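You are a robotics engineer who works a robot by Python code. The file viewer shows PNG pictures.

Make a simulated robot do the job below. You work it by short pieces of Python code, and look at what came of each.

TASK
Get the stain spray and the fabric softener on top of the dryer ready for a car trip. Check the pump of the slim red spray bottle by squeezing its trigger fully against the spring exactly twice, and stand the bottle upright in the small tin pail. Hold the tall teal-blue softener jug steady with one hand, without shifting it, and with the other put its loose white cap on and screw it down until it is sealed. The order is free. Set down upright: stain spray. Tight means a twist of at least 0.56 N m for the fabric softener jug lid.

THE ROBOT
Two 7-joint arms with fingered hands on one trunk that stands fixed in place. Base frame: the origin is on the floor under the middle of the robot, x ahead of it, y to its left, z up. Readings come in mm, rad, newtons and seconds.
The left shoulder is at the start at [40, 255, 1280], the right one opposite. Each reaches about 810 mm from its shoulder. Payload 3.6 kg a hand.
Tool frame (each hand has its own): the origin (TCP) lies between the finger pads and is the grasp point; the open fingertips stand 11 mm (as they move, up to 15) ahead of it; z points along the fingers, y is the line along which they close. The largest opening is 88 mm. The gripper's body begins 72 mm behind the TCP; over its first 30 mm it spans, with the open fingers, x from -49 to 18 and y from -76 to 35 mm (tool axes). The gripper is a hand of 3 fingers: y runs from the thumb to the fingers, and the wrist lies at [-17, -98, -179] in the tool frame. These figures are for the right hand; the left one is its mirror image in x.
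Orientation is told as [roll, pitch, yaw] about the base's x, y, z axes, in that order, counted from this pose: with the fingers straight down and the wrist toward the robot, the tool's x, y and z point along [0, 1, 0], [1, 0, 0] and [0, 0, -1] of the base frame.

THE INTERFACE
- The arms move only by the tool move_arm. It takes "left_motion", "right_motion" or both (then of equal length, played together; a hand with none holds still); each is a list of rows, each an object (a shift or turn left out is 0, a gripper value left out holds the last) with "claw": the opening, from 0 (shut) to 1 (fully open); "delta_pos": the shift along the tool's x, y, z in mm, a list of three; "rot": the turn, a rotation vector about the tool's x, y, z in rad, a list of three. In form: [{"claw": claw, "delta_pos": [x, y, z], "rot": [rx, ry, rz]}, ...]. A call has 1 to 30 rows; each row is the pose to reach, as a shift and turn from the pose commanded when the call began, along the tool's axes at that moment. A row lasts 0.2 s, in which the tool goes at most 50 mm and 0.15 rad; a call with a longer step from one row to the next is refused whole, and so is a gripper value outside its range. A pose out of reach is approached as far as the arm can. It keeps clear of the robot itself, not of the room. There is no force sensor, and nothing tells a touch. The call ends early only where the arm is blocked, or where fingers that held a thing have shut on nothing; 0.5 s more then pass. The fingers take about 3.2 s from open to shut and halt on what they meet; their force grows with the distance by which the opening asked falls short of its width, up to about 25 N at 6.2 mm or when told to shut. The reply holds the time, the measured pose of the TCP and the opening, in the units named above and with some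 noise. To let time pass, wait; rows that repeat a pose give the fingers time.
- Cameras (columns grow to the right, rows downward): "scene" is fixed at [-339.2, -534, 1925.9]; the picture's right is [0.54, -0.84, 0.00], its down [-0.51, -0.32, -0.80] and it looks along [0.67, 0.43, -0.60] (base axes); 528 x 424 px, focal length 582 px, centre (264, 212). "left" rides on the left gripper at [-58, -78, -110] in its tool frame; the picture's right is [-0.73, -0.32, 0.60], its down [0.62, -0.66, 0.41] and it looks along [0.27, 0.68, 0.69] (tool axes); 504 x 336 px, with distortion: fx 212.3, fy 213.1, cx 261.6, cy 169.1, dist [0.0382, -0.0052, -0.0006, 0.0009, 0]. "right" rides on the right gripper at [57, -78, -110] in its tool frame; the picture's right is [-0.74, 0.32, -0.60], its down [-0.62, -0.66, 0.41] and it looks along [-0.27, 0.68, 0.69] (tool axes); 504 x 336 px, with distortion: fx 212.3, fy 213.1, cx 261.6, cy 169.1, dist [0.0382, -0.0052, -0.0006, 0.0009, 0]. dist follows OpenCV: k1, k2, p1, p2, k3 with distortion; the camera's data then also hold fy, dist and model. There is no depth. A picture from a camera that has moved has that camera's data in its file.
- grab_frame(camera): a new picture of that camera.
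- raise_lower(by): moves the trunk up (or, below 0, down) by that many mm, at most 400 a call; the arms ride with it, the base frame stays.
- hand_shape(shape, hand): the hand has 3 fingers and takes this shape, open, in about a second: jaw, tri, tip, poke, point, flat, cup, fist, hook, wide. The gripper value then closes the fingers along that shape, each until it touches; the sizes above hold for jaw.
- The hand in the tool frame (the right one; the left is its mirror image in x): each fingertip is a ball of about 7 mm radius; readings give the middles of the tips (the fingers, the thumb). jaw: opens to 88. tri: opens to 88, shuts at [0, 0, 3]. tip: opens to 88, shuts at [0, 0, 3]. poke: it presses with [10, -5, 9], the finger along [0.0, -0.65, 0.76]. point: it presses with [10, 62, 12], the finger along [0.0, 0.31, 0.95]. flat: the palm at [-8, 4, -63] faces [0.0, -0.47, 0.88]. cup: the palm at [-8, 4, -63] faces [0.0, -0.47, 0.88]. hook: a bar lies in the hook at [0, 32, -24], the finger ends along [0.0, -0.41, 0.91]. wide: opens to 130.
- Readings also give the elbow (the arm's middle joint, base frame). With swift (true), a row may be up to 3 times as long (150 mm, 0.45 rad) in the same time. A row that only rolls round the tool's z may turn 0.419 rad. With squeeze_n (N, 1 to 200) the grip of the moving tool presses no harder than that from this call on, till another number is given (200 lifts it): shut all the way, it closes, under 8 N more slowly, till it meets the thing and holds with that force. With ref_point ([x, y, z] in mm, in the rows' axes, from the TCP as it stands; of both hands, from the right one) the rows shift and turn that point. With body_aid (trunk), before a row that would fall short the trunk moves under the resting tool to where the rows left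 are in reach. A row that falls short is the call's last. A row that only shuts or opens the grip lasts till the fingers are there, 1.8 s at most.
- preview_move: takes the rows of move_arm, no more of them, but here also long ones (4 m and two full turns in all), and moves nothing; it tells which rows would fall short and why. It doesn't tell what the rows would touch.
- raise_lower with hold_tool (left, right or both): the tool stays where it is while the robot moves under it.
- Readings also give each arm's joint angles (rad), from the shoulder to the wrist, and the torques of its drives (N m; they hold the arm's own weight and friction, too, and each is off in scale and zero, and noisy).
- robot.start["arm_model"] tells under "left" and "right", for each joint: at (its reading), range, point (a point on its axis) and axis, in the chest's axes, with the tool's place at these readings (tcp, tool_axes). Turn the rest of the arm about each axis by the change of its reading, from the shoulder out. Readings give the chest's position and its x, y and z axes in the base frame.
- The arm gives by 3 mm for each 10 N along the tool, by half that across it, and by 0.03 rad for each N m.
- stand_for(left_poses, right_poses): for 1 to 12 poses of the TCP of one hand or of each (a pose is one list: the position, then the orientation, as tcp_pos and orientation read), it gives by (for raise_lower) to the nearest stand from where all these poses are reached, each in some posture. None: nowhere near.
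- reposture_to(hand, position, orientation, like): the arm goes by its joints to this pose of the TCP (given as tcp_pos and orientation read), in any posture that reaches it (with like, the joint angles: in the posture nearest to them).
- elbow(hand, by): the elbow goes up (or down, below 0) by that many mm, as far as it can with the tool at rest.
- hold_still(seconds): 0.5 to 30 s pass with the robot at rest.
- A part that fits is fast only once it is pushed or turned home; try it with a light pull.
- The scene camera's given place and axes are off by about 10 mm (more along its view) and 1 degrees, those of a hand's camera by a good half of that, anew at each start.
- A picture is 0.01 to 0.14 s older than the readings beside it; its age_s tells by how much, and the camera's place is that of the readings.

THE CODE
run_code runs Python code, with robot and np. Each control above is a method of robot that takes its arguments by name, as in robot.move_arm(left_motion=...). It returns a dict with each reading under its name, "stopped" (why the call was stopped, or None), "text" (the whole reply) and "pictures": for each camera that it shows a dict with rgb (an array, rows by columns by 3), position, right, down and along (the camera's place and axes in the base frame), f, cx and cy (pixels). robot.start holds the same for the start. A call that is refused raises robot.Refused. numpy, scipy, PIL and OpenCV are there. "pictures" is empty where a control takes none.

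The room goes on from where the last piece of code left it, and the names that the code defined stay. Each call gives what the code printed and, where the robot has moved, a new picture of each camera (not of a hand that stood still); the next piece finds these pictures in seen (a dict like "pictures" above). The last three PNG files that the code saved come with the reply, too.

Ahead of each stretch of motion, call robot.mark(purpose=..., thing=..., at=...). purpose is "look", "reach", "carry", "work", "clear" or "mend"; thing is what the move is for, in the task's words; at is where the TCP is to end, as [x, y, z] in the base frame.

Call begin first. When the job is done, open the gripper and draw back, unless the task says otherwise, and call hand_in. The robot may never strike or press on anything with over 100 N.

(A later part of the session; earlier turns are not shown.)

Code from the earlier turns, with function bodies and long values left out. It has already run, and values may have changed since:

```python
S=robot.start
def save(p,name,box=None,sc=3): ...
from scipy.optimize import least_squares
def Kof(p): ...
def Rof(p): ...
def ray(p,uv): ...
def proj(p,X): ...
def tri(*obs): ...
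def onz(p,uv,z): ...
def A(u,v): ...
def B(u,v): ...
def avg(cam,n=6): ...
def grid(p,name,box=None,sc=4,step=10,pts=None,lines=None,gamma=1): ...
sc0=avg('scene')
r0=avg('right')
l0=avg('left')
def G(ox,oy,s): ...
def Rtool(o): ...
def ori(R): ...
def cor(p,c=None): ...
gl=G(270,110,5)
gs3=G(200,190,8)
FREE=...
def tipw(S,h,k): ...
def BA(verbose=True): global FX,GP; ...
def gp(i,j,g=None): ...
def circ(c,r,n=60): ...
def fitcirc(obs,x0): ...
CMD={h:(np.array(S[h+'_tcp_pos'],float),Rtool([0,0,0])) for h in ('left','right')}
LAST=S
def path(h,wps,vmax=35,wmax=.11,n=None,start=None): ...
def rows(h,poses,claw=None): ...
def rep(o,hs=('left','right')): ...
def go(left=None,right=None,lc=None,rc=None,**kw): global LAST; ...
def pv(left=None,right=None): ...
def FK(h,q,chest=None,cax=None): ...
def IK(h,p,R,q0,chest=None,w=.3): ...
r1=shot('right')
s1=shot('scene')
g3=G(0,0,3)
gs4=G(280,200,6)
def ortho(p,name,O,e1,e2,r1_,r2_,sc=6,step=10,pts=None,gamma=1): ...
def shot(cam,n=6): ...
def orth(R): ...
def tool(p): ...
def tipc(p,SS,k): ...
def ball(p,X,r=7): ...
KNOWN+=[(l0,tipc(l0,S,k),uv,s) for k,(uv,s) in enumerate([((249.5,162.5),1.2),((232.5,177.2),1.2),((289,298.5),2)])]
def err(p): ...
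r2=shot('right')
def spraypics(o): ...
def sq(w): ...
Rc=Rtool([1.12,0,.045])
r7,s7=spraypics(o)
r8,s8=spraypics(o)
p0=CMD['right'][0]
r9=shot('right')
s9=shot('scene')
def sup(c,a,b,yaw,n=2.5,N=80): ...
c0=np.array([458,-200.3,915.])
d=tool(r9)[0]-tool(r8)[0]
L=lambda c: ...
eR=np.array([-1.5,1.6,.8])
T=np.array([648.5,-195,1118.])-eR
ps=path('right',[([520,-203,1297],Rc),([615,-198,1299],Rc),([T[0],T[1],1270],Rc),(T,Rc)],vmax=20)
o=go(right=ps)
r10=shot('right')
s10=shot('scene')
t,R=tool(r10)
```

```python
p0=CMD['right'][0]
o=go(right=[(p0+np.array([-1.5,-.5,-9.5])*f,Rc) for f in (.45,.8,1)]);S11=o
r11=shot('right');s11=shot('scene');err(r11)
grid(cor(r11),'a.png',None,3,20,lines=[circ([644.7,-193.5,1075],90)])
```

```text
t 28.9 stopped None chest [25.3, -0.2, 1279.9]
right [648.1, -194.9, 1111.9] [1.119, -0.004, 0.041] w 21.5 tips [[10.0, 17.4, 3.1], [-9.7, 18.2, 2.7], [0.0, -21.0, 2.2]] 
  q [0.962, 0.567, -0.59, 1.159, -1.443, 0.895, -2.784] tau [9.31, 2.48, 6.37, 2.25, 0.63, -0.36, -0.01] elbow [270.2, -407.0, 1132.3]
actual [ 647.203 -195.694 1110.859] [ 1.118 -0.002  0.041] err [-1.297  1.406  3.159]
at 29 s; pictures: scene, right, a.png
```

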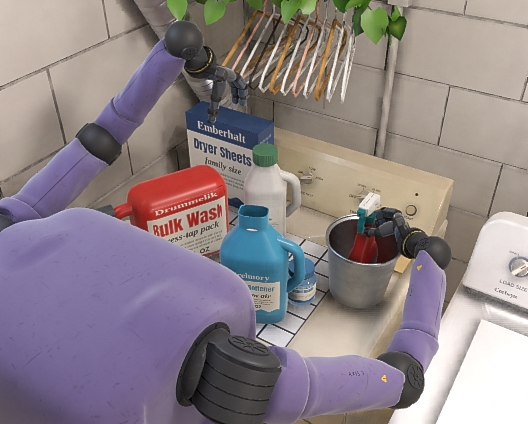

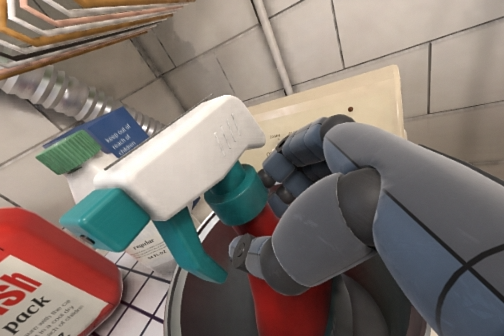

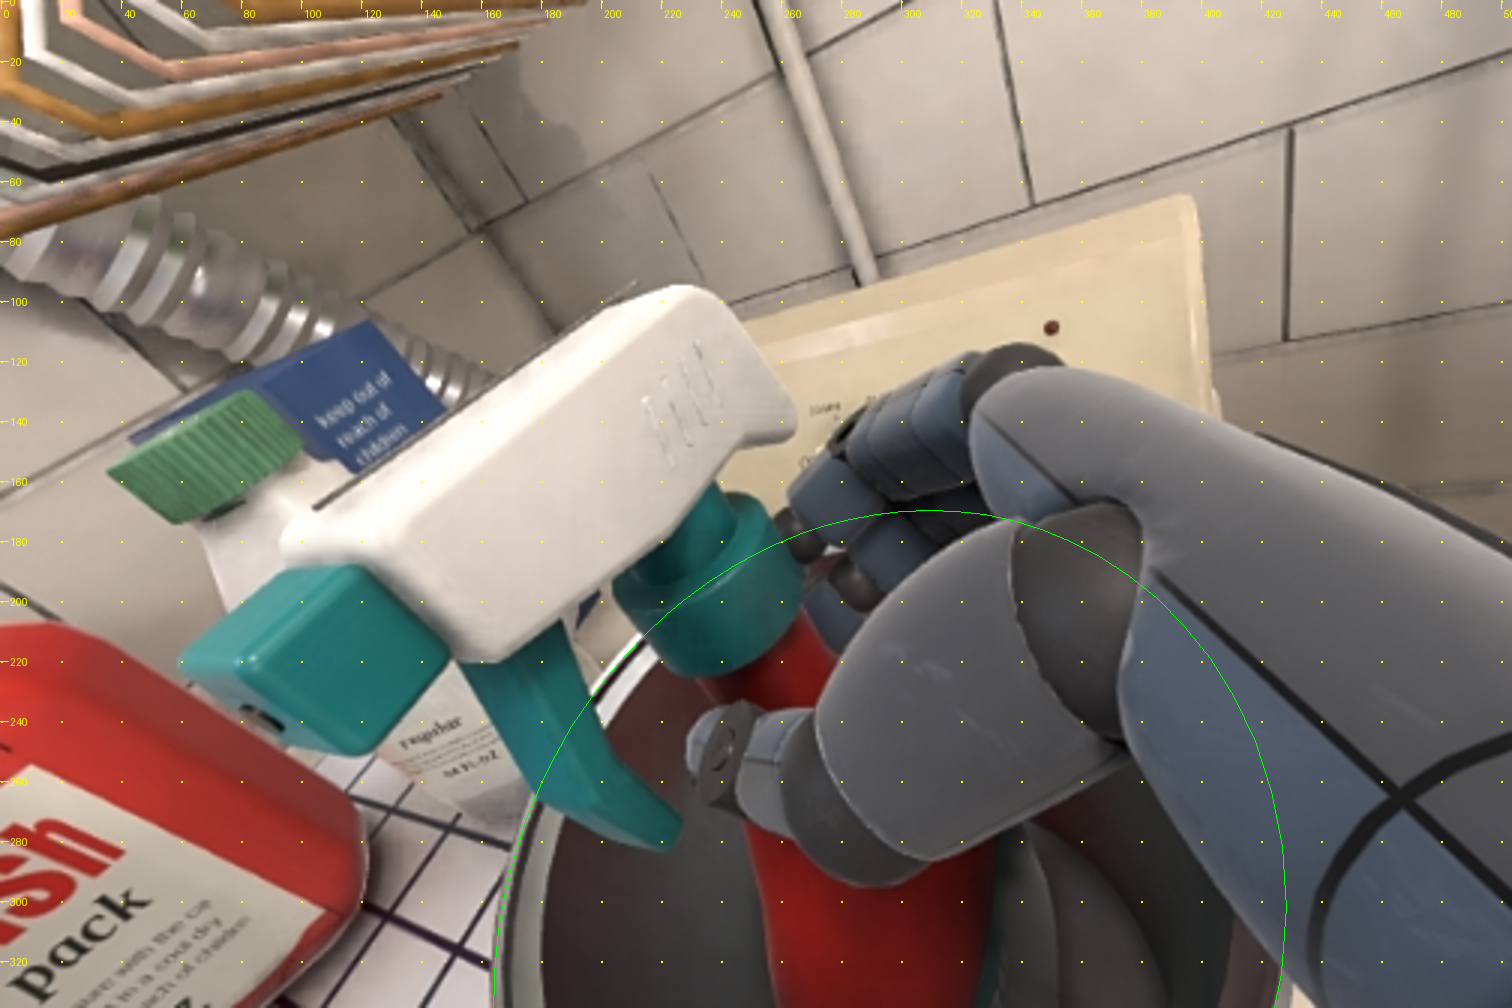

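```python
grid(cor(r9),'a.png',(100,220,260,336),7)
grid(cor(r8),'b.png',(0,100,260,336),5)
grid(cor(r7),'c.png',(60,170,300,336),5)
```

```text
at 29 s; pictures: a.png, b.png, c.png
```

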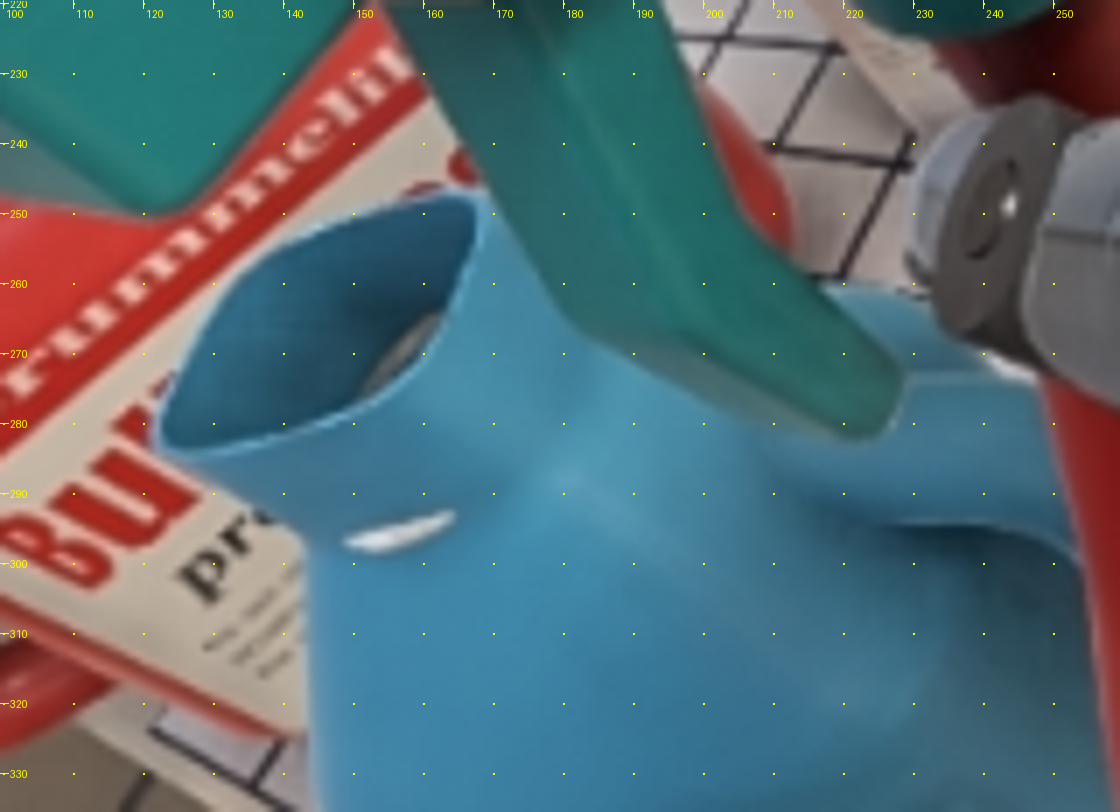

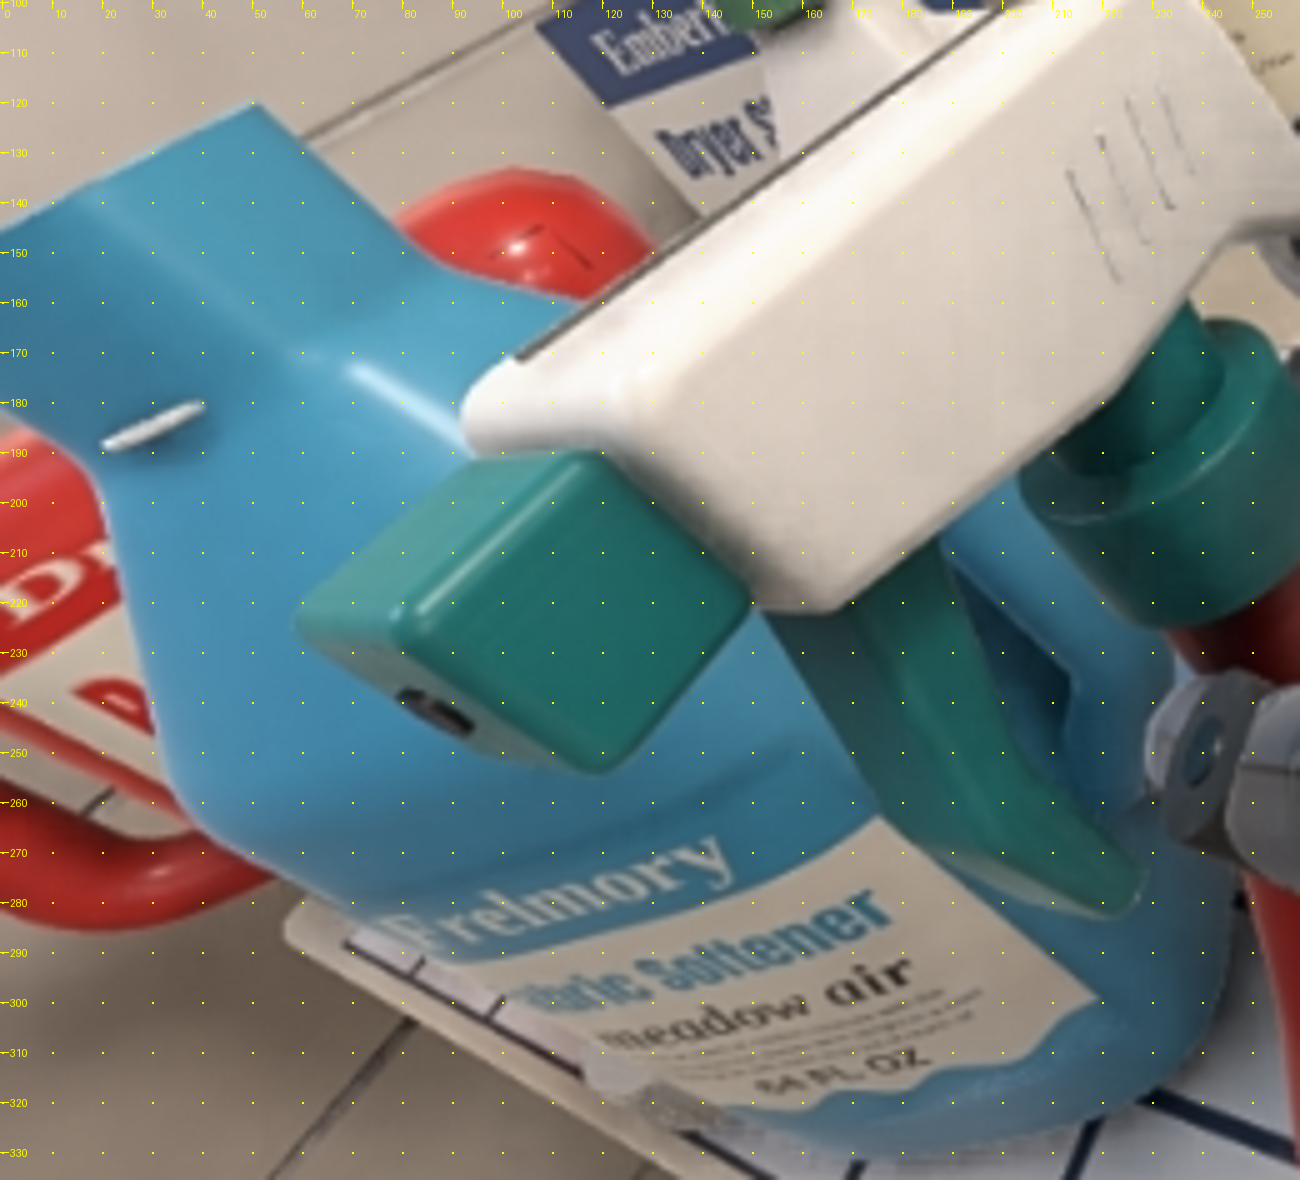

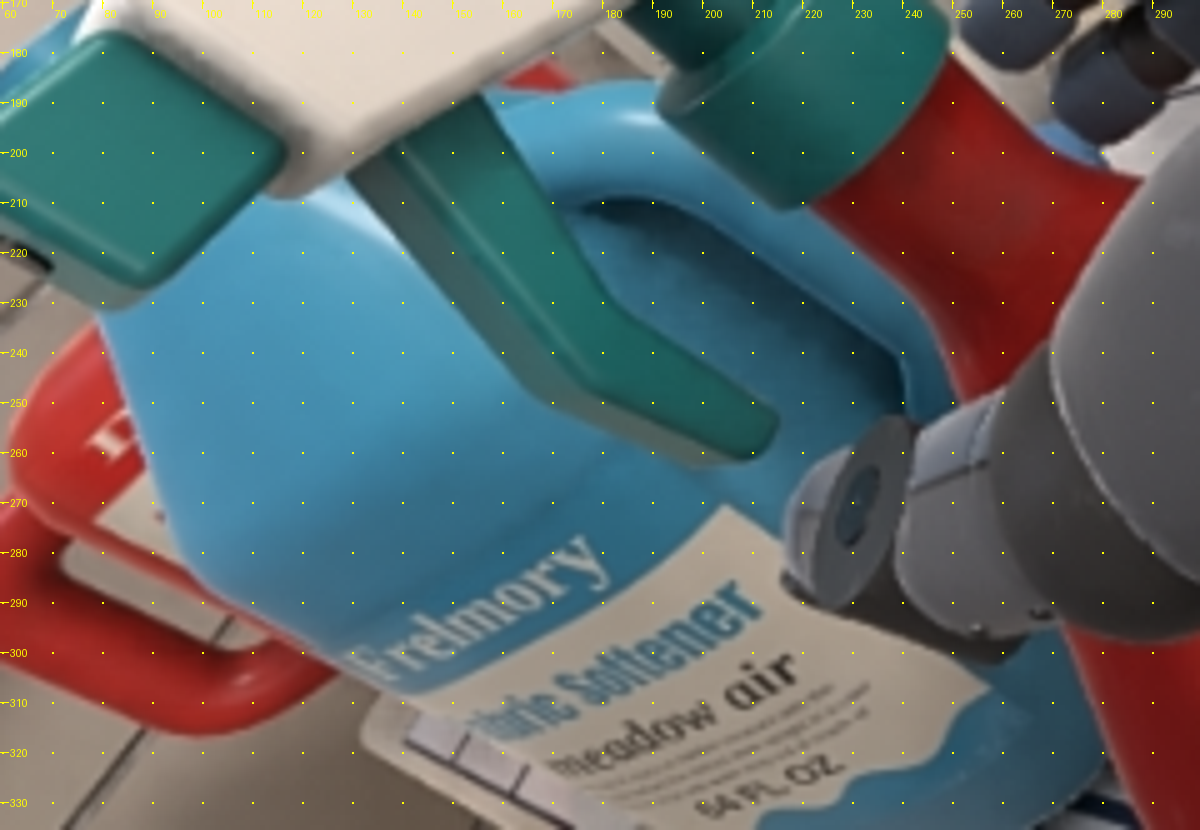

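```python
grid(cor(r2),'a.png',(80,170,330,336),5)
grid(cor(r1),'b.png',(80,190,300,336),5)
grid(cor(s10),'c.png',(200,190,330,345),8)
```

```text
at 29 s; pictures: a.png, b.png, c.png
```

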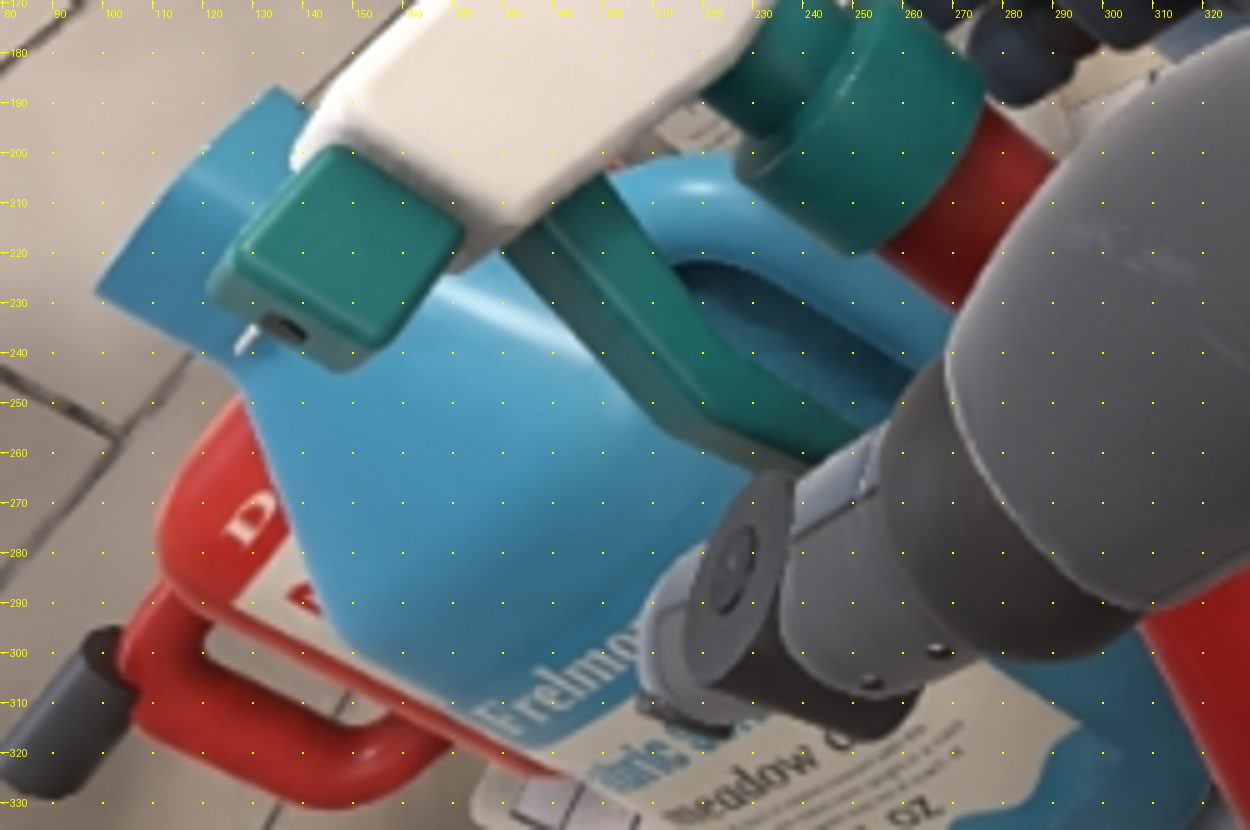

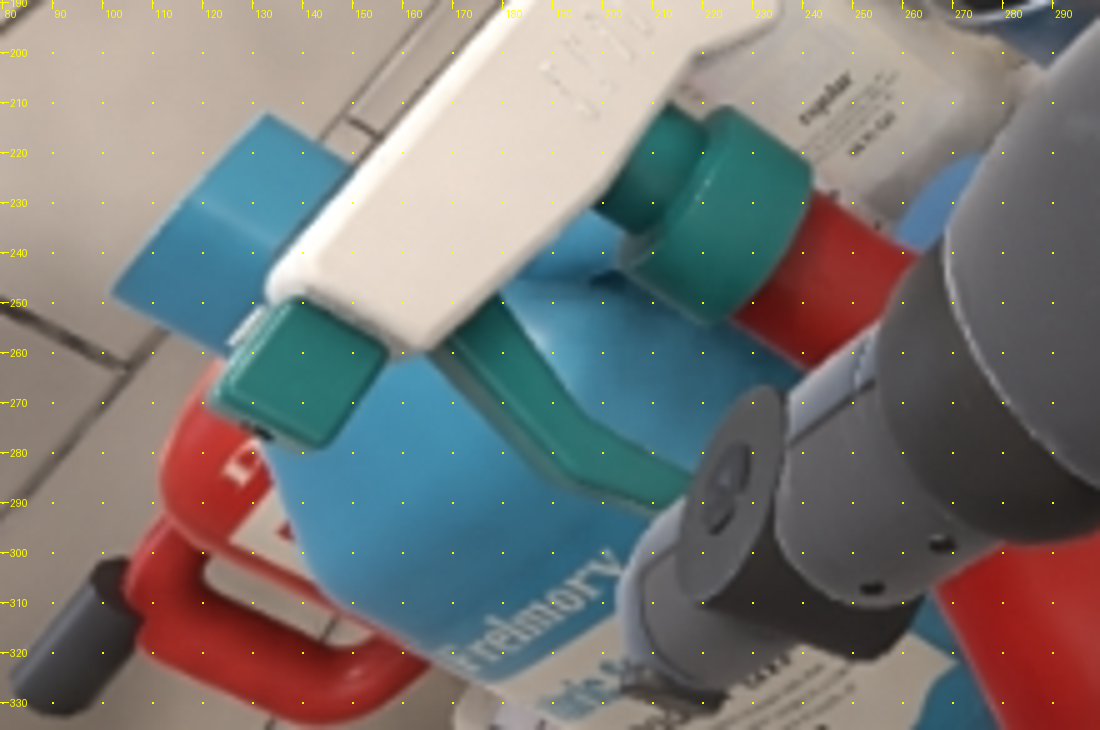

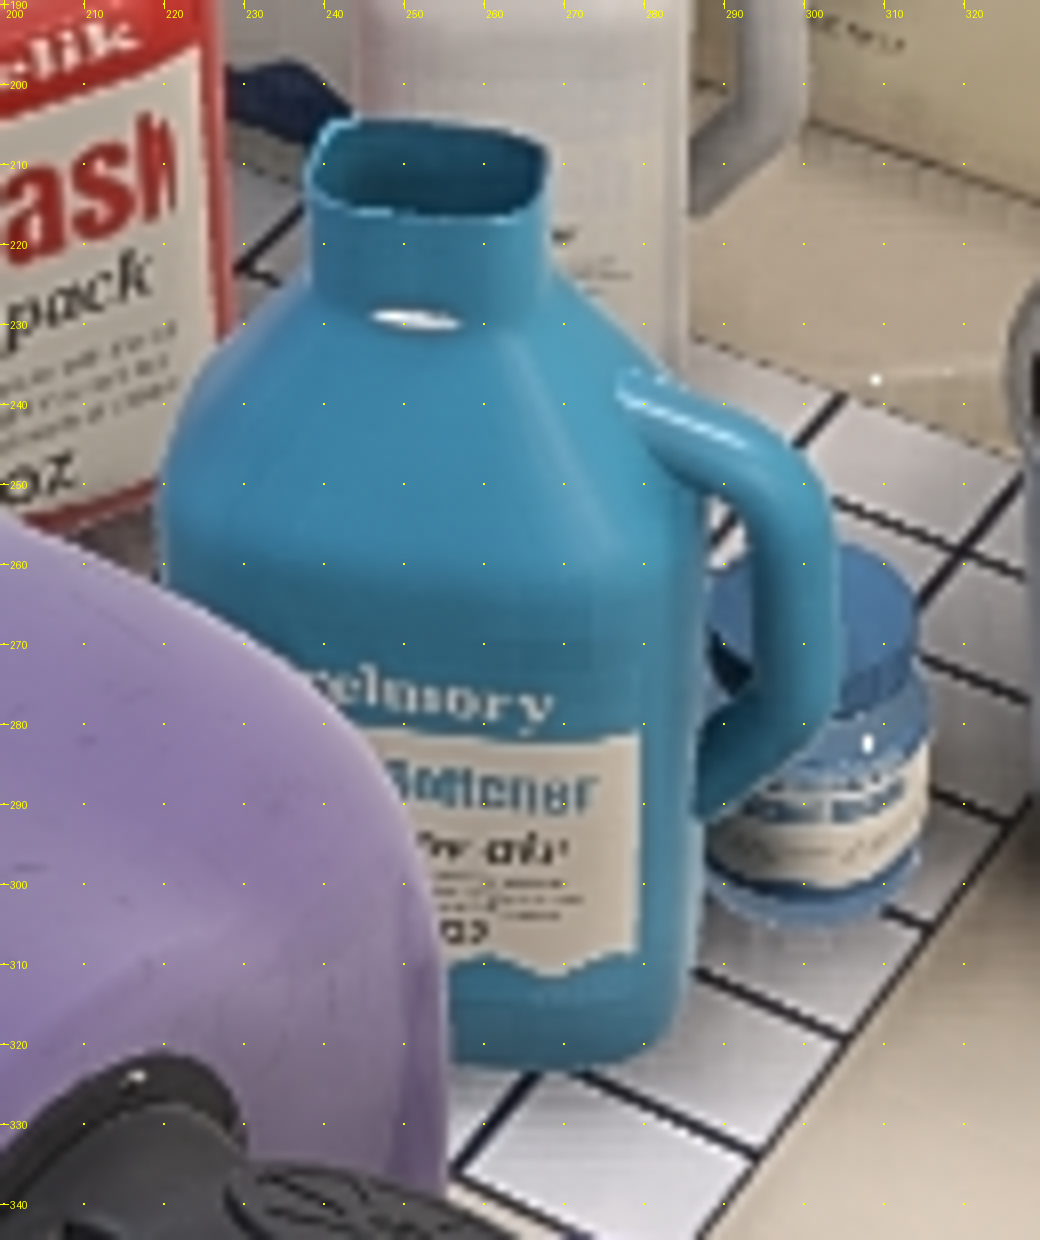

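```python
g9=G(100,220,7);g8=G(0,100,5);g7=G(60,170,5);g2=G(80,170,5);g1=G(80,190,5);g10=G(300,150,6)
FREE['dot']+=[(s10,g10(700,267)),(r10,g3(1054,337)),(r11,g3(1051,327))]
FREE['lab_tr']=[(s10,gs3(639,730)),(r8,g8(877,815)),(r7,g7(725,505))]
FREE['lab_br']=[(s10,gs3(637,951)),(r8,g8(1100,997)),(r7,g7(992,688)),(r2,g2(1082,722)),(r1,g1(957,661))]
FREE['ring']=[(s10,gs3(416,320)),(r8,g8(154,425)),(r9,g9(400,531)),(r2,g2(247,339))]
KNOWN+=[(r9,tipc(l0,S,2),g3(110,455),2)]
BA()
def dcurve(p,C,uv):
    P=proj(p,C);a=P[:-1];d=P[1:]-a;uv=np.atleast_2d(uv)
    t=np.clip(((uv[:,None]-a)*d).sum(-1)/((d*d).sum(-1)+1e-12),0,1)
    return np.linalg.norm(uv[:,None]-(a+t[...,None]*d),axis=-1).min(1)
RIM=[(s10,[gs3(*q) for q in [(305,180),(315,145),(345,120),(400,118),(470,121),(530,134),(549,160),(543,195),(505,220),(440,219),(370,213),(320,203)]]),
(r9,[g9(*q) for q in [(156,430),(175,370),(225,280),(280,238),(380,202),(460,189),(483,205),(470,270),(425,360),(350,409),(260,440),(185,453)]]),
(r2,[g2(*q) for q in [(94,291),(150,206),(205,147),(277,86)]]),
(r1,[g1(*q) for q in [(110,292),(185,195),(267,113)]]),
(r8,[g8(*q) for q in [(3,230),(110,172),(258,102)]])]
def fitrim(x0):
    obs=[(cor(p),np.array(uv)) for p,uv in RIM]
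    s=least_squares(lambda x:np.concatenate([dcurve(p,sup(x[:3],x[3],x[4],x[5],x[6],200),uv) for p,uv in obs]),x0,x_scale=[1,1,1,1,1,.02,.2]);print(s.x,np.round(s.fun,1));return s.x
NK=fitrim([461,-11,1200,31,22,-1.1,3])
# handle axis: mid-line pixels
def vline(obs):
    A_=[];b_=[]
    for p,uv in obs:
        o_,v=ray(cor(p),uv);n=np.array([-v[1],v[0]]);n/=np.linalg.norm(n);A_.append(n);b_.append(n@o_[:2])
    x=np.linalg.lstsq(np.array(A_),np.array(b_),rcond=None)[0];return x,np.array(A_)@x-b_
u=np.array([np.cos(NK[5]),np.sin(NK[5]),0]);C0=np.array([NK[0],NK[1],0])
ortho(cor(s10),'a.png',C0,u,[0,0,1],(-100,160),(880,1230),3,20)
ortho(cor(r7),'b.png',C0+u*103,np.cross([0,0,1],u),[0,0,1],(-100,100),(980,1230),4,10)
ortho(cor(r8),'c.png',[0,0,915],[0,-1,0],[1,0,0],(-330,170),(330,600),2.6,20)
```

```text
{'scene': array([ 12.589,  -1.032, -11.922,  -0.009,   0.002,   0.009]), 'left': array([ 0.331, -2.692, -1.52 ,  0.007,  0.006, -0.006]), 'right': array([ 5.667, -4.407,  4.096, -0.003, -0.003,  0.005])} [689.731 -64.146 916.71   -0.009  51.537  71.331] [2.097 1.212 3.023 0.004 0.321 0.414]
('right', 'lab_br', array([-1.443, -0.173]))
('right', 'lab_br', array([0.107, 1.257]))
('right', 'ring', array([-0.615,  1.628]))
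('right', 'ring', array([ 0.377, -1.676]))
('right', 'known', array([-0.345,  1.42 ]))
('right', 'known', array([-1.905,  0.445]))
('right', 'known', array([ 0.765, -1.493]))
('left', 'known', array([ 0.031, -1.041]))
('right', 'known', array([-1.236,  1.101]))
edge1 [739.846   7.498 916.176] [3.025 1.808 3.773]
dot [ 942.8   -214.643 1025.822] [3.711 0.991 2.065]
kt [898.175 -83.61  995.816] [4.231 1.457 3.445]
kh [897.018  93.258 998.161] [4.692 2.621 3.9  ]
green [ 697.741  108.277 1188.822] [3.676 1.766 3.927]
sb [ 486.31  -199.278 1179.647] [1.524 1.213 3.167]
sf [ 420.545 -202.199 1185.526] [0.749 0.995 2.322]
corner [1020.13  -284.818 1050.734] [4.419 1.273 2.107]
hang1 [ 800.798   24.057 1299.017] [4.156 1.235 2.418]
hang2 [ 794.568   79.886 1299.545] [5.325 1.624 3.055]
hang3 [ 787.366  136.693 1295.044] [7.546 2.945 4.384]
start [ 910.325 -215.679  994.496] [3.554 1.247 2.348]
nozzle [ 404.009 -202.401 1174.443] [0.721 1.696 0.735]
lab_tr [ 440.521  -89.953 1055.839] [0.945 2.105 1.559]
lab_br [441.063 -90.045 969.358] [0.983 2.054 2.187]
ring [ 435.044  -25.082 1173.536] [0.801 1.408 0.809]
[ 454.968  -16.41  1206.507   30.552   20.627   -1.168    3.968] [0.  0.1 0.1 0.  0.4 0.1 0.1 0.3 0.1 0.1 0.  0.1 0.7 0.2 0.6 0.1 0.  1.1 1.  0.2 0.3 0.  0.5 0.2 0.5 0.8 1.1 1.1 0.1 0.9 0.5 0.4 1.  0.3]
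at 29 s; pictures: a.png, b.png, c.png
```

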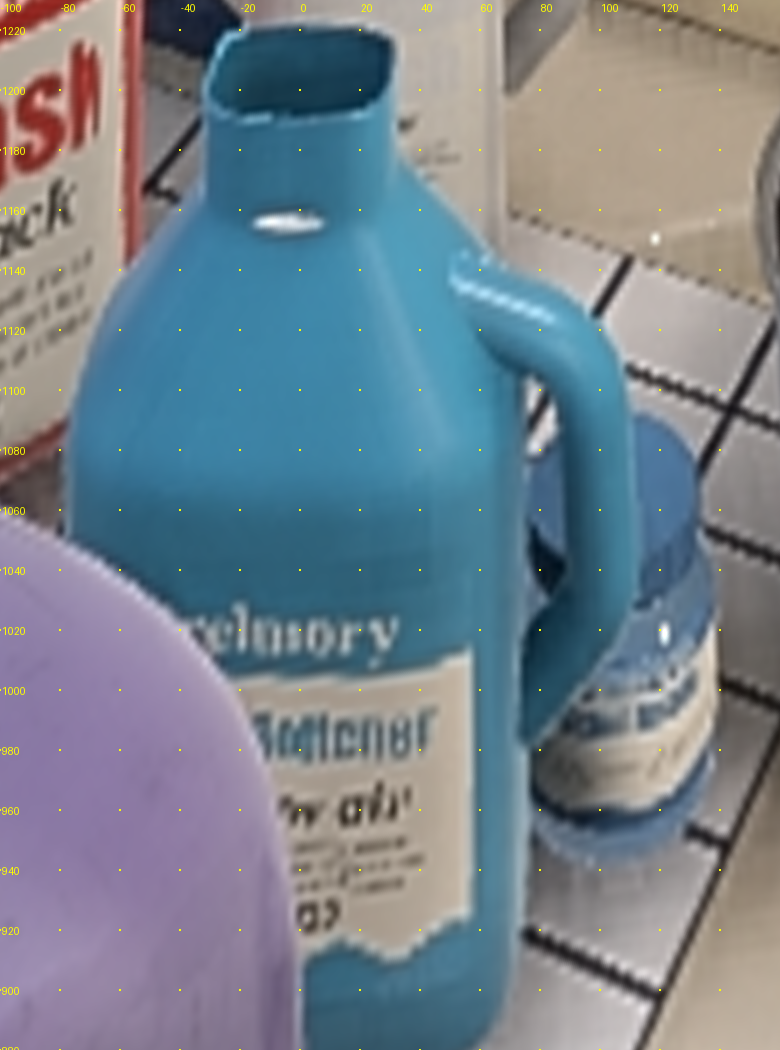

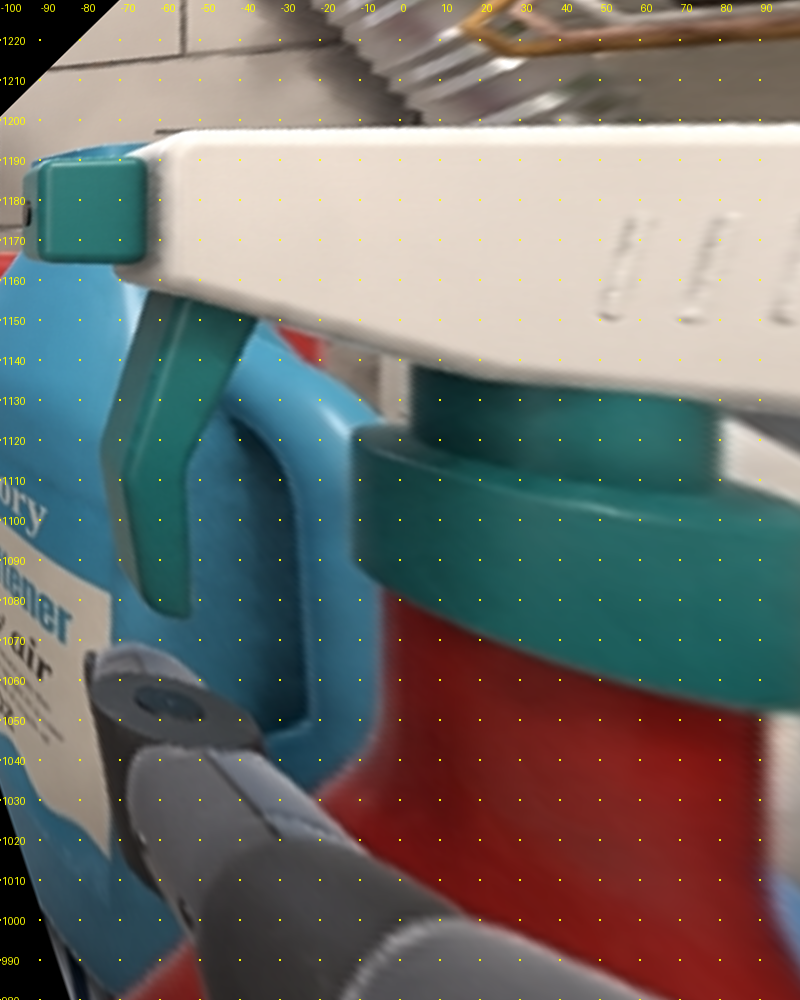

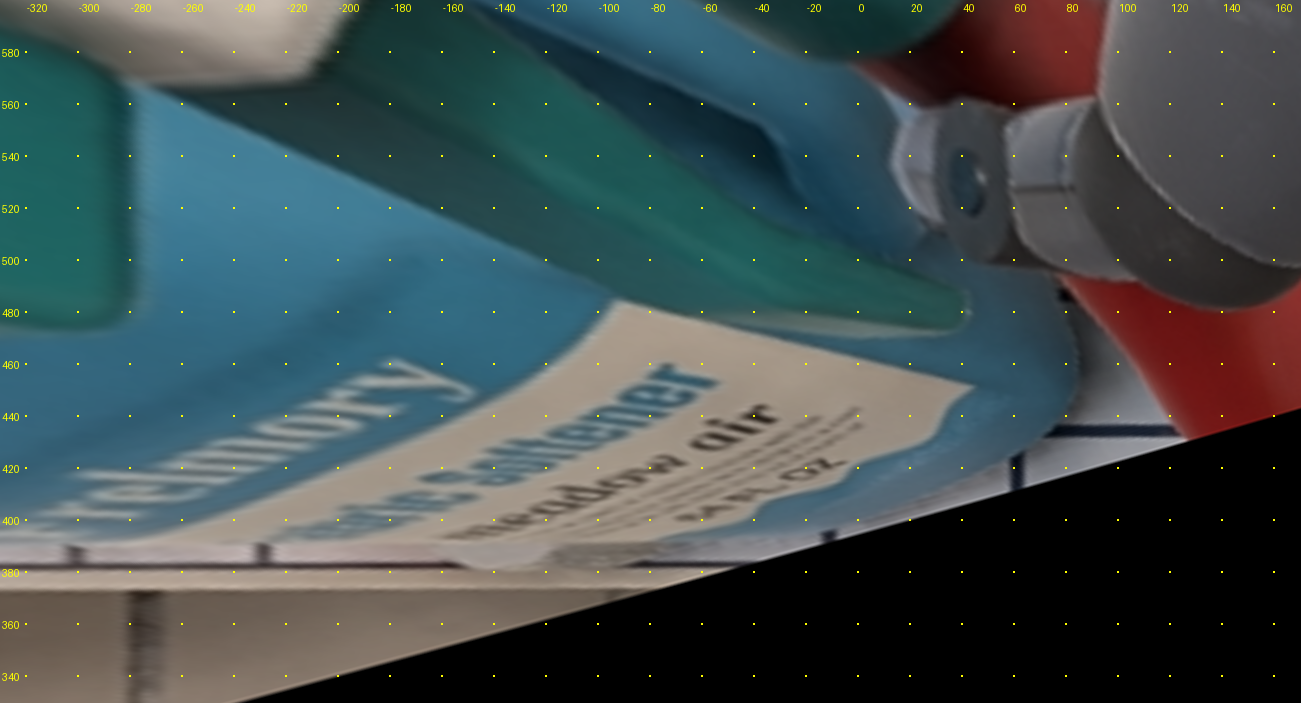

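```python
JUG=lambda:[sup([NK[0],NK[1],z],75,51,NK[5],4) for z in (925,1000,1110)]
for z in (940,950,960): print([onz(cor(l0),gl(*q),z) for q in [(836,1128),(860,1104),(890,1094),(920,1091),(955,1094),(985,1102)]])
CAP=lambda c,r=33,h=35:[circ([c[0],c[1],916],r),circ([c[0],c[1],916+h],r)]
grid(cor(l0),'a.png',(400,220,504,336),9,lines=JUG()+CAP([425,92]),gamma=.7)
grid(cor(r8),'b.png',(50,260,200,336),8,lines=JUG()[:1]+CAP([425,92]),gamma=.7)
grid(cor(r9),'c.png',(0,200,240,336),5)
```

```text
[array([454.895, 108.156, 940.   ]), array([457.673,  97.439, 940.   ]), array([457.123,  88.035, 940.   ]), array([455.205,  80.157, 940.   ]), array([451.758,  72.434, 940.   ]), array([447.844,  67.028, 940.   ])]
[array([455.4  , 107.223, 950.   ]), array([458.126,  96.708, 950.   ]), array([457.587,  87.482, 950.   ]), array([455.705,  79.753, 950.   ]), array([452.323,  72.176, 950.   ]), array([448.482,  66.872, 950.   ])]
[array([455.906, 106.29 , 960.   ]), array([458.58 ,  95.978, 960.   ]), array([458.051,  86.929, 960.   ]), array([456.205,  79.349, 960.   ]), array([452.888,  71.918, 960.   ]), array([449.121,  66.716, 960.   ])]
at 29 s; pictures: a.png, b.png, c.png
```

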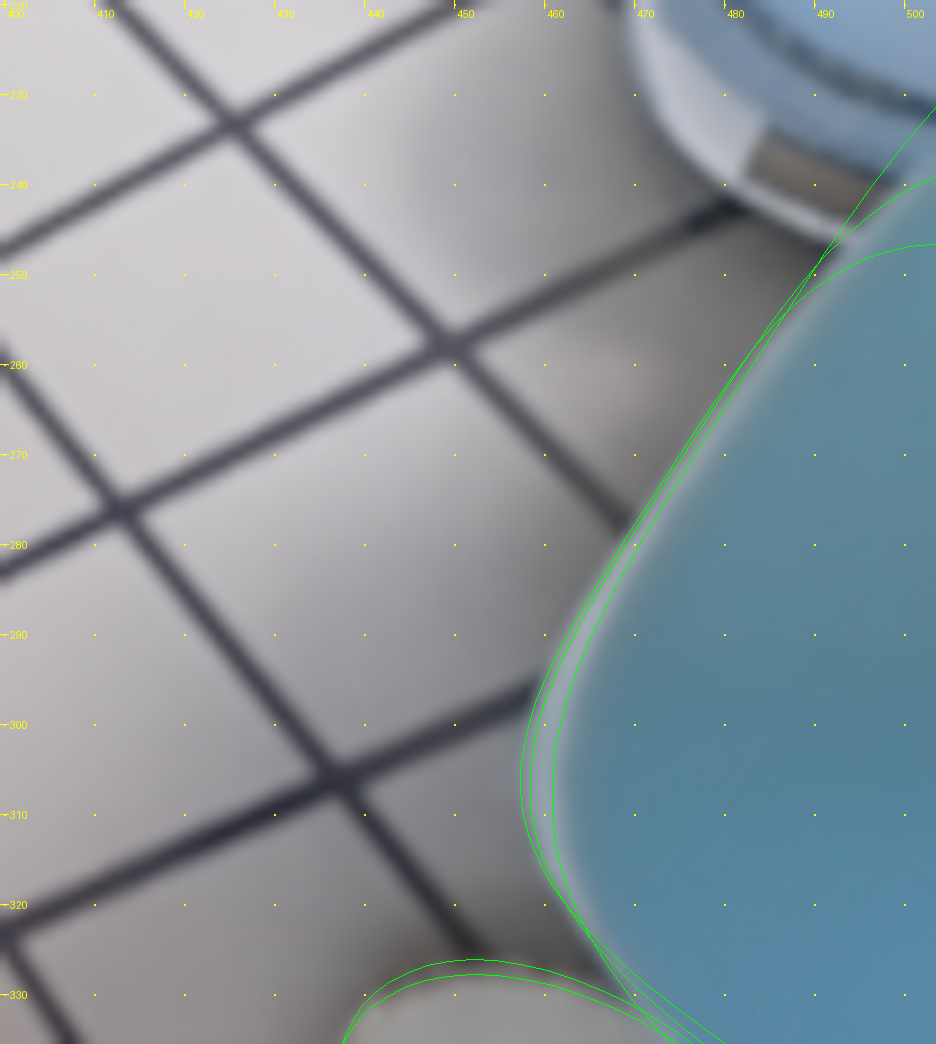

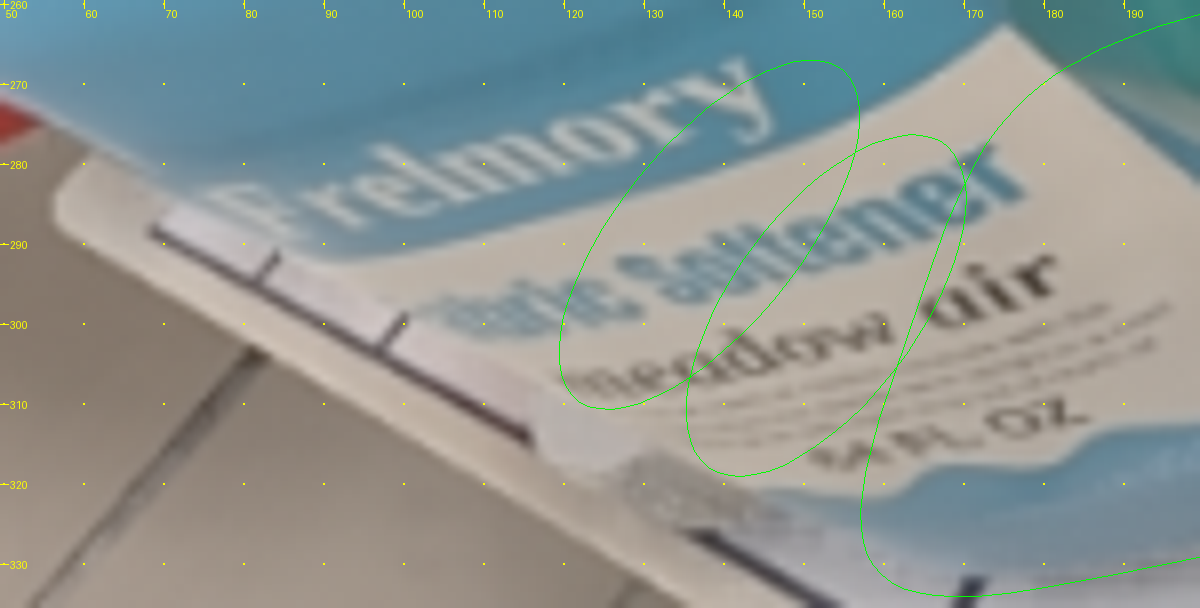

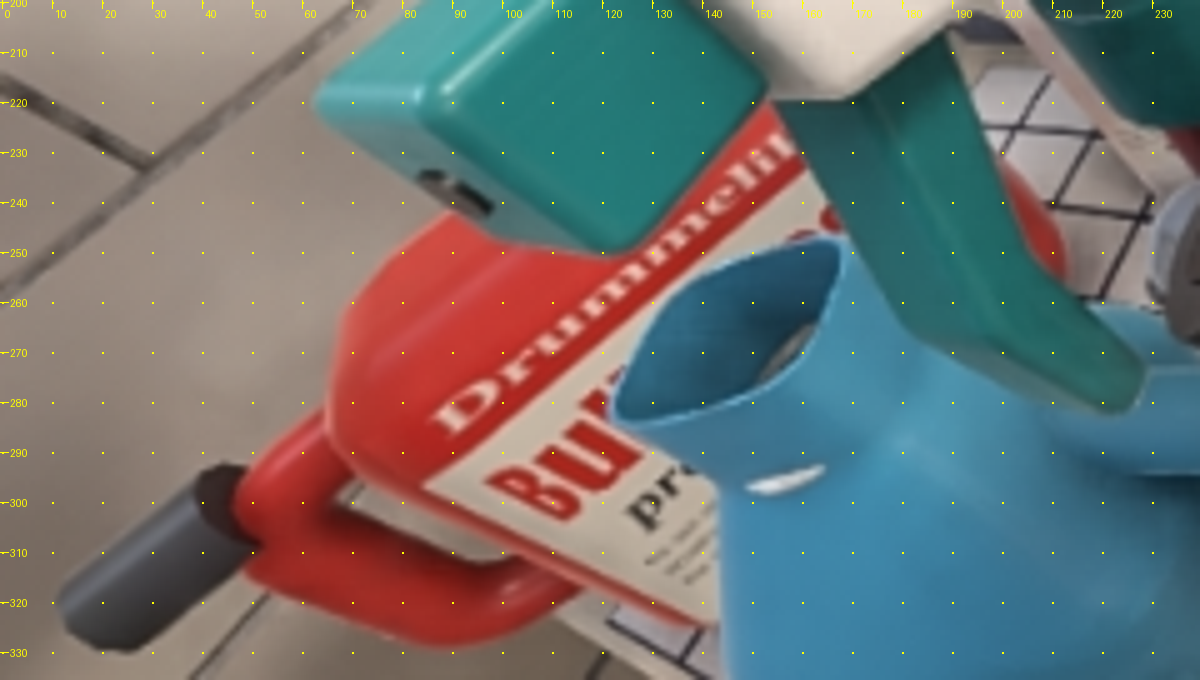

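```python
ga=G(400,220,9);gb=G(50,260,8);gc=G(0,200,5)
print('bulk label TL',tri((cor(sc0),A(188,524)),(cor(r9),gc(422,485))))
print('bulk label TR',tri((cor(sc0),gs3(196,45)),(cor(l0),gl(326,757)),(cor(r10),g3(36,775))))
print('bulk tap',tri((cor(r2),g2(35,775)),(cor(r9),gc(92,625))))
top=[(cor(l0),[ga(*q) for q in [(345,1040),(375,1003),(420,983),(475,977),(550,985),(600,1000)]]),(cor(r8),[gb(*q) for q in [(530,415),(540,450),(570,468),(610,471),(650,456)]])]
bot=[(cor(r8),[gb(*q) for q in [(700,532),(750,533),(790,518)]])]
s=least_squares(lambda x:np.concatenate([dcurve(p,circ(x[:3],x[3],200),np.array(uv)) for p,uv in top]+[dcurve(p,circ([x[0],x[1],916],x[3],200),np.array(uv)) for p,uv in bot]),[420,95,950,36]);print(s.x,s.fun)
q0=np.array(LAST['left_joint angles'])
for h in (0,100,200):
    ch=np.array(LAST['chest position'])+[0,0,h]
    for sg in (1,-1):
        q,_=IK('left',np.array([455,-16,1200]),Rtool([0,0,0]),q0,ch);y=0
        while abs(y)<4:
            q2,e=IK('left',np.array([455,-16,1200]),Rtool([0,0,y+sg*.1]),q,ch,w=1)
            if e>1.5: break
            q=q2;y+=sg*.1
        print(h,sg,round(y,1),q,FK('left',q,ch)[2][3])
```

```text
bulk label TL (array([ 399.869,  239.887, 1110.608]), [0.1, 0.1])
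bulk label TR (array([ 577.888,  150.02 , 1108.514]), [0.8, 0.4, 0.5])
bulk tap (array([ 326.761,  346.786, 1120.847]), [2.0, 2.0])
[419.982  91.655 947.905  37.5  ] [0.195 0.554 0.19  0.288 0.514 0.673 0.121 0.239 0.698 0.085 0.034 0.219 0.881 1.433]
0 1 1.9 [ 2.159 -0.401 -2.221  0.82   2.34  -2.007  2.826] [ 289.326  112.128 1406.409]
0 -1 -3.1 [ 1.97  -0.283 -2.13   0.539  2.772 -2.007 -2.28 ] [ 321.671  144.571 1364.536]
100 1 2.0 [ 1.932 -0.397 -2.221  0.83   2.247 -1.901  3.002] [ 311.977  113.269 1447.689]
100 -1 -3.9 [ 1.829 -0.4   -2.17   0.621  2.332 -2.004 -3.002] [ 316.648  111.852 1420.495]
200 1 1.8 [ 1.493 -0.302 -1.768  0.869  1.472 -2.007  2.97 ] [ 327.252  135.271 1436.381]
200 -1 -3.5 [ 1.435 -0.401 -1.624  0.336  1.748 -2.007 -2.715] [ 311.756  106.72  1426.532]
at 29 s; pictures: none, as the robot has not moved
```

```python
t,R=tool(r1)
for q,z in (((710,460),20),((650,378),20),((735,500),15)): print(R.T@(onz(cor(s1),gs4(*q),t[2]+z)-t))
p0=CMD['right'][0];Rh=Rtool([1.55,0,0.05])
robot.mark(purpose='clear',thing='slim red spray bottle',at=[646,-240,1136])
ps=[(p0+[0,0,1.],Rc),(p0+[0,0,2],Rc),(p0+[0,0,2.5],Rc),(p0+[.3,0,2.6],Rc),(p0+[.6,0,2.7],Rc),(p0+[.6,-1,3],Rc)]
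ws=[22,27,32,37,40,40]
p2=path('right',[([649,-240,1134],Rc)],vmax=14,start=ps[-1])
ps+=p2;ws+=[40]*len(p2)
p3=path('right',[([590,-248,1142],Rc),([495,-205,1128],[1.36,0,.05]),([487,-152,1091],Rh)],vmax=22,start=ps[-1])
pv(right=ps+p3+[([494,-111,1088],Rh)])
o=go(right=ps,rc=[w/88 for w in ws]);S12=o
r12=shot('right');s12=shot('scene');err(r12)
grid(cor(s12),'b.png',(300,150,460,330),5,lines=[circ([644.7,-193.5,1075],90)])
```

```text
[ 19.646  22.366 -66.301]
[ 19.877  49.7   -36.042]
[ 14.561  14.156 -78.16 ]
every row is in reach
right fingertips at the last pose, as now bent (base frame): [[511.0, -105.0, 1099.0], [511.0, -106.0, 1079.0], [472.0, -109.0, 1089.0]]
t 31.9 stopped None chest [25.3, -0.1, 1279.9]
right [646.7, -236.4, 1134.1] [1.118, 0.0, 0.043] w 39.2 tips [[9.5, 27.5, 3.4], [-10.8, 27.3, 2.7], [0.4, -27.8, 2.2]] 
  q [1.004, 0.623, -0.553, 1.112, -1.388, 0.984, -2.822] tau [9.39, 2.34, 5.21, 1.88, 0.42, -0.22, -0.03] elbow [268.6, -422.6, 1147.8]
actual [ 646.788 -237.459 1134.499] [1.118 0.002 0.042] err [-2.212  2.541  0.499]
at 32 s; pictures: scene, right, b.png
```

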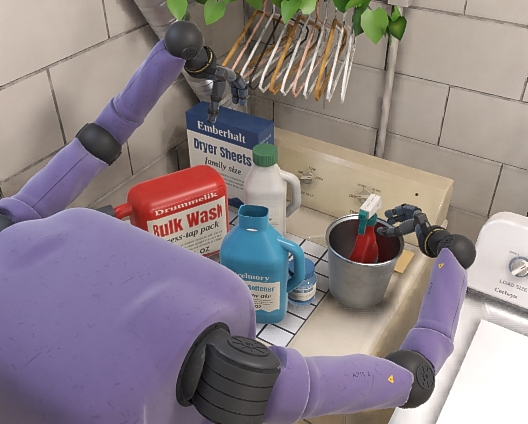

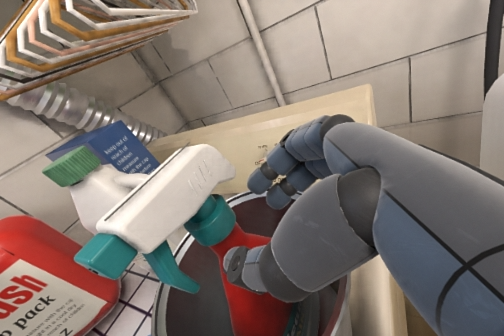

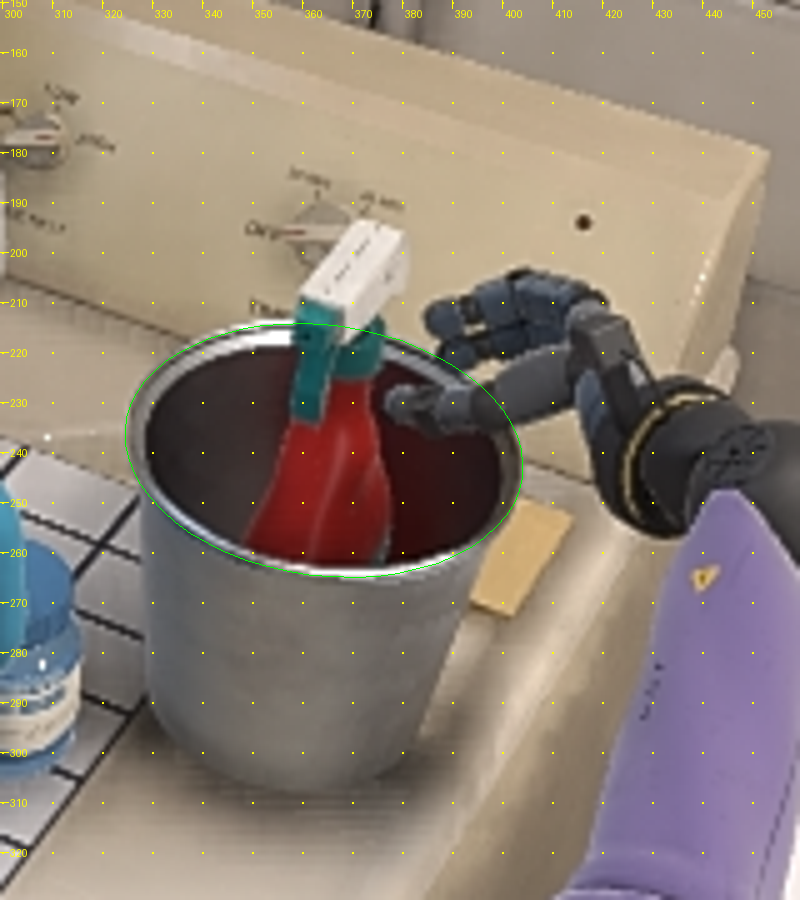

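```python
Rh=Rtool([1.55,0,0.2])
ps=path('right',[([590,-251,1142],Rc),([530,-243,1138],[1.22,0,.08]),([495,-200,1118],[1.4,0,.15]),([496,-148,1088],Rh)],vmax=22)
o=pv(right=ps+[([495,-113,1087],Rh)])
if 'every row is in reach' in o['text']:
    robot.mark(purpose='reach',thing='handle of the teal-blue softener jug',at=[494,-111,1087])
    o=go(right=ps,rc=46/88);S13=o
    r13=shot('right');s13=shot('scene');eR=err(r13)
    H=C0+u*100
    tips=[tipc(r13,o,k) for k in range(3)];q=cor(r13)
    grid(q,'a.png',(0,60,360,336),4,lines=[ball(q,t) for t in tips]+[circ([H[0],H[1],z],11) for z in (1050,1080,1100)]+[sup(NK[:3],*NK[3:])]+JUG()[2:])
    q=cor(s13);grid(q,'b.png',(220,190,420,350),6,lines=[ball(q,t) for t in tips]+[circ([H[0],H[1],z],11) for z in (1050,1080,1100)])
```

```text
every row is in reach
right fingertips at the last pose, as now bent (base frame): [[520.0, -103.0, 1098.0], [520.0, -104.0, 1078.0], [466.0, -115.0, 1088.0]]
t 35.5 stopped None chest [24.5, -0.5, 1279.6]
right [494.6, -146.5, 1089.9] [1.548, -0.001, 0.198] w 44.3 tips [[10.6, 29.6, 2.5], [-9.7, 29.7, 2.4], [-0.6, -31.0, 1.7]] 
  q [0.408, 0.618, -0.38, 1.665, -1.096, 0.777, -2.861] tau [5.77, 3.47, 5.4, 2.35, 0.46, -0.06, -0.17] elbow [155.5, -427.4, 1043.9]
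actual [ 494.709 -145.936 1088.857] [ 1.547 -0.001  0.197] err [-1.291  2.064  0.857]
at 36 s; pictures: scene, right, a.png, b.png
```

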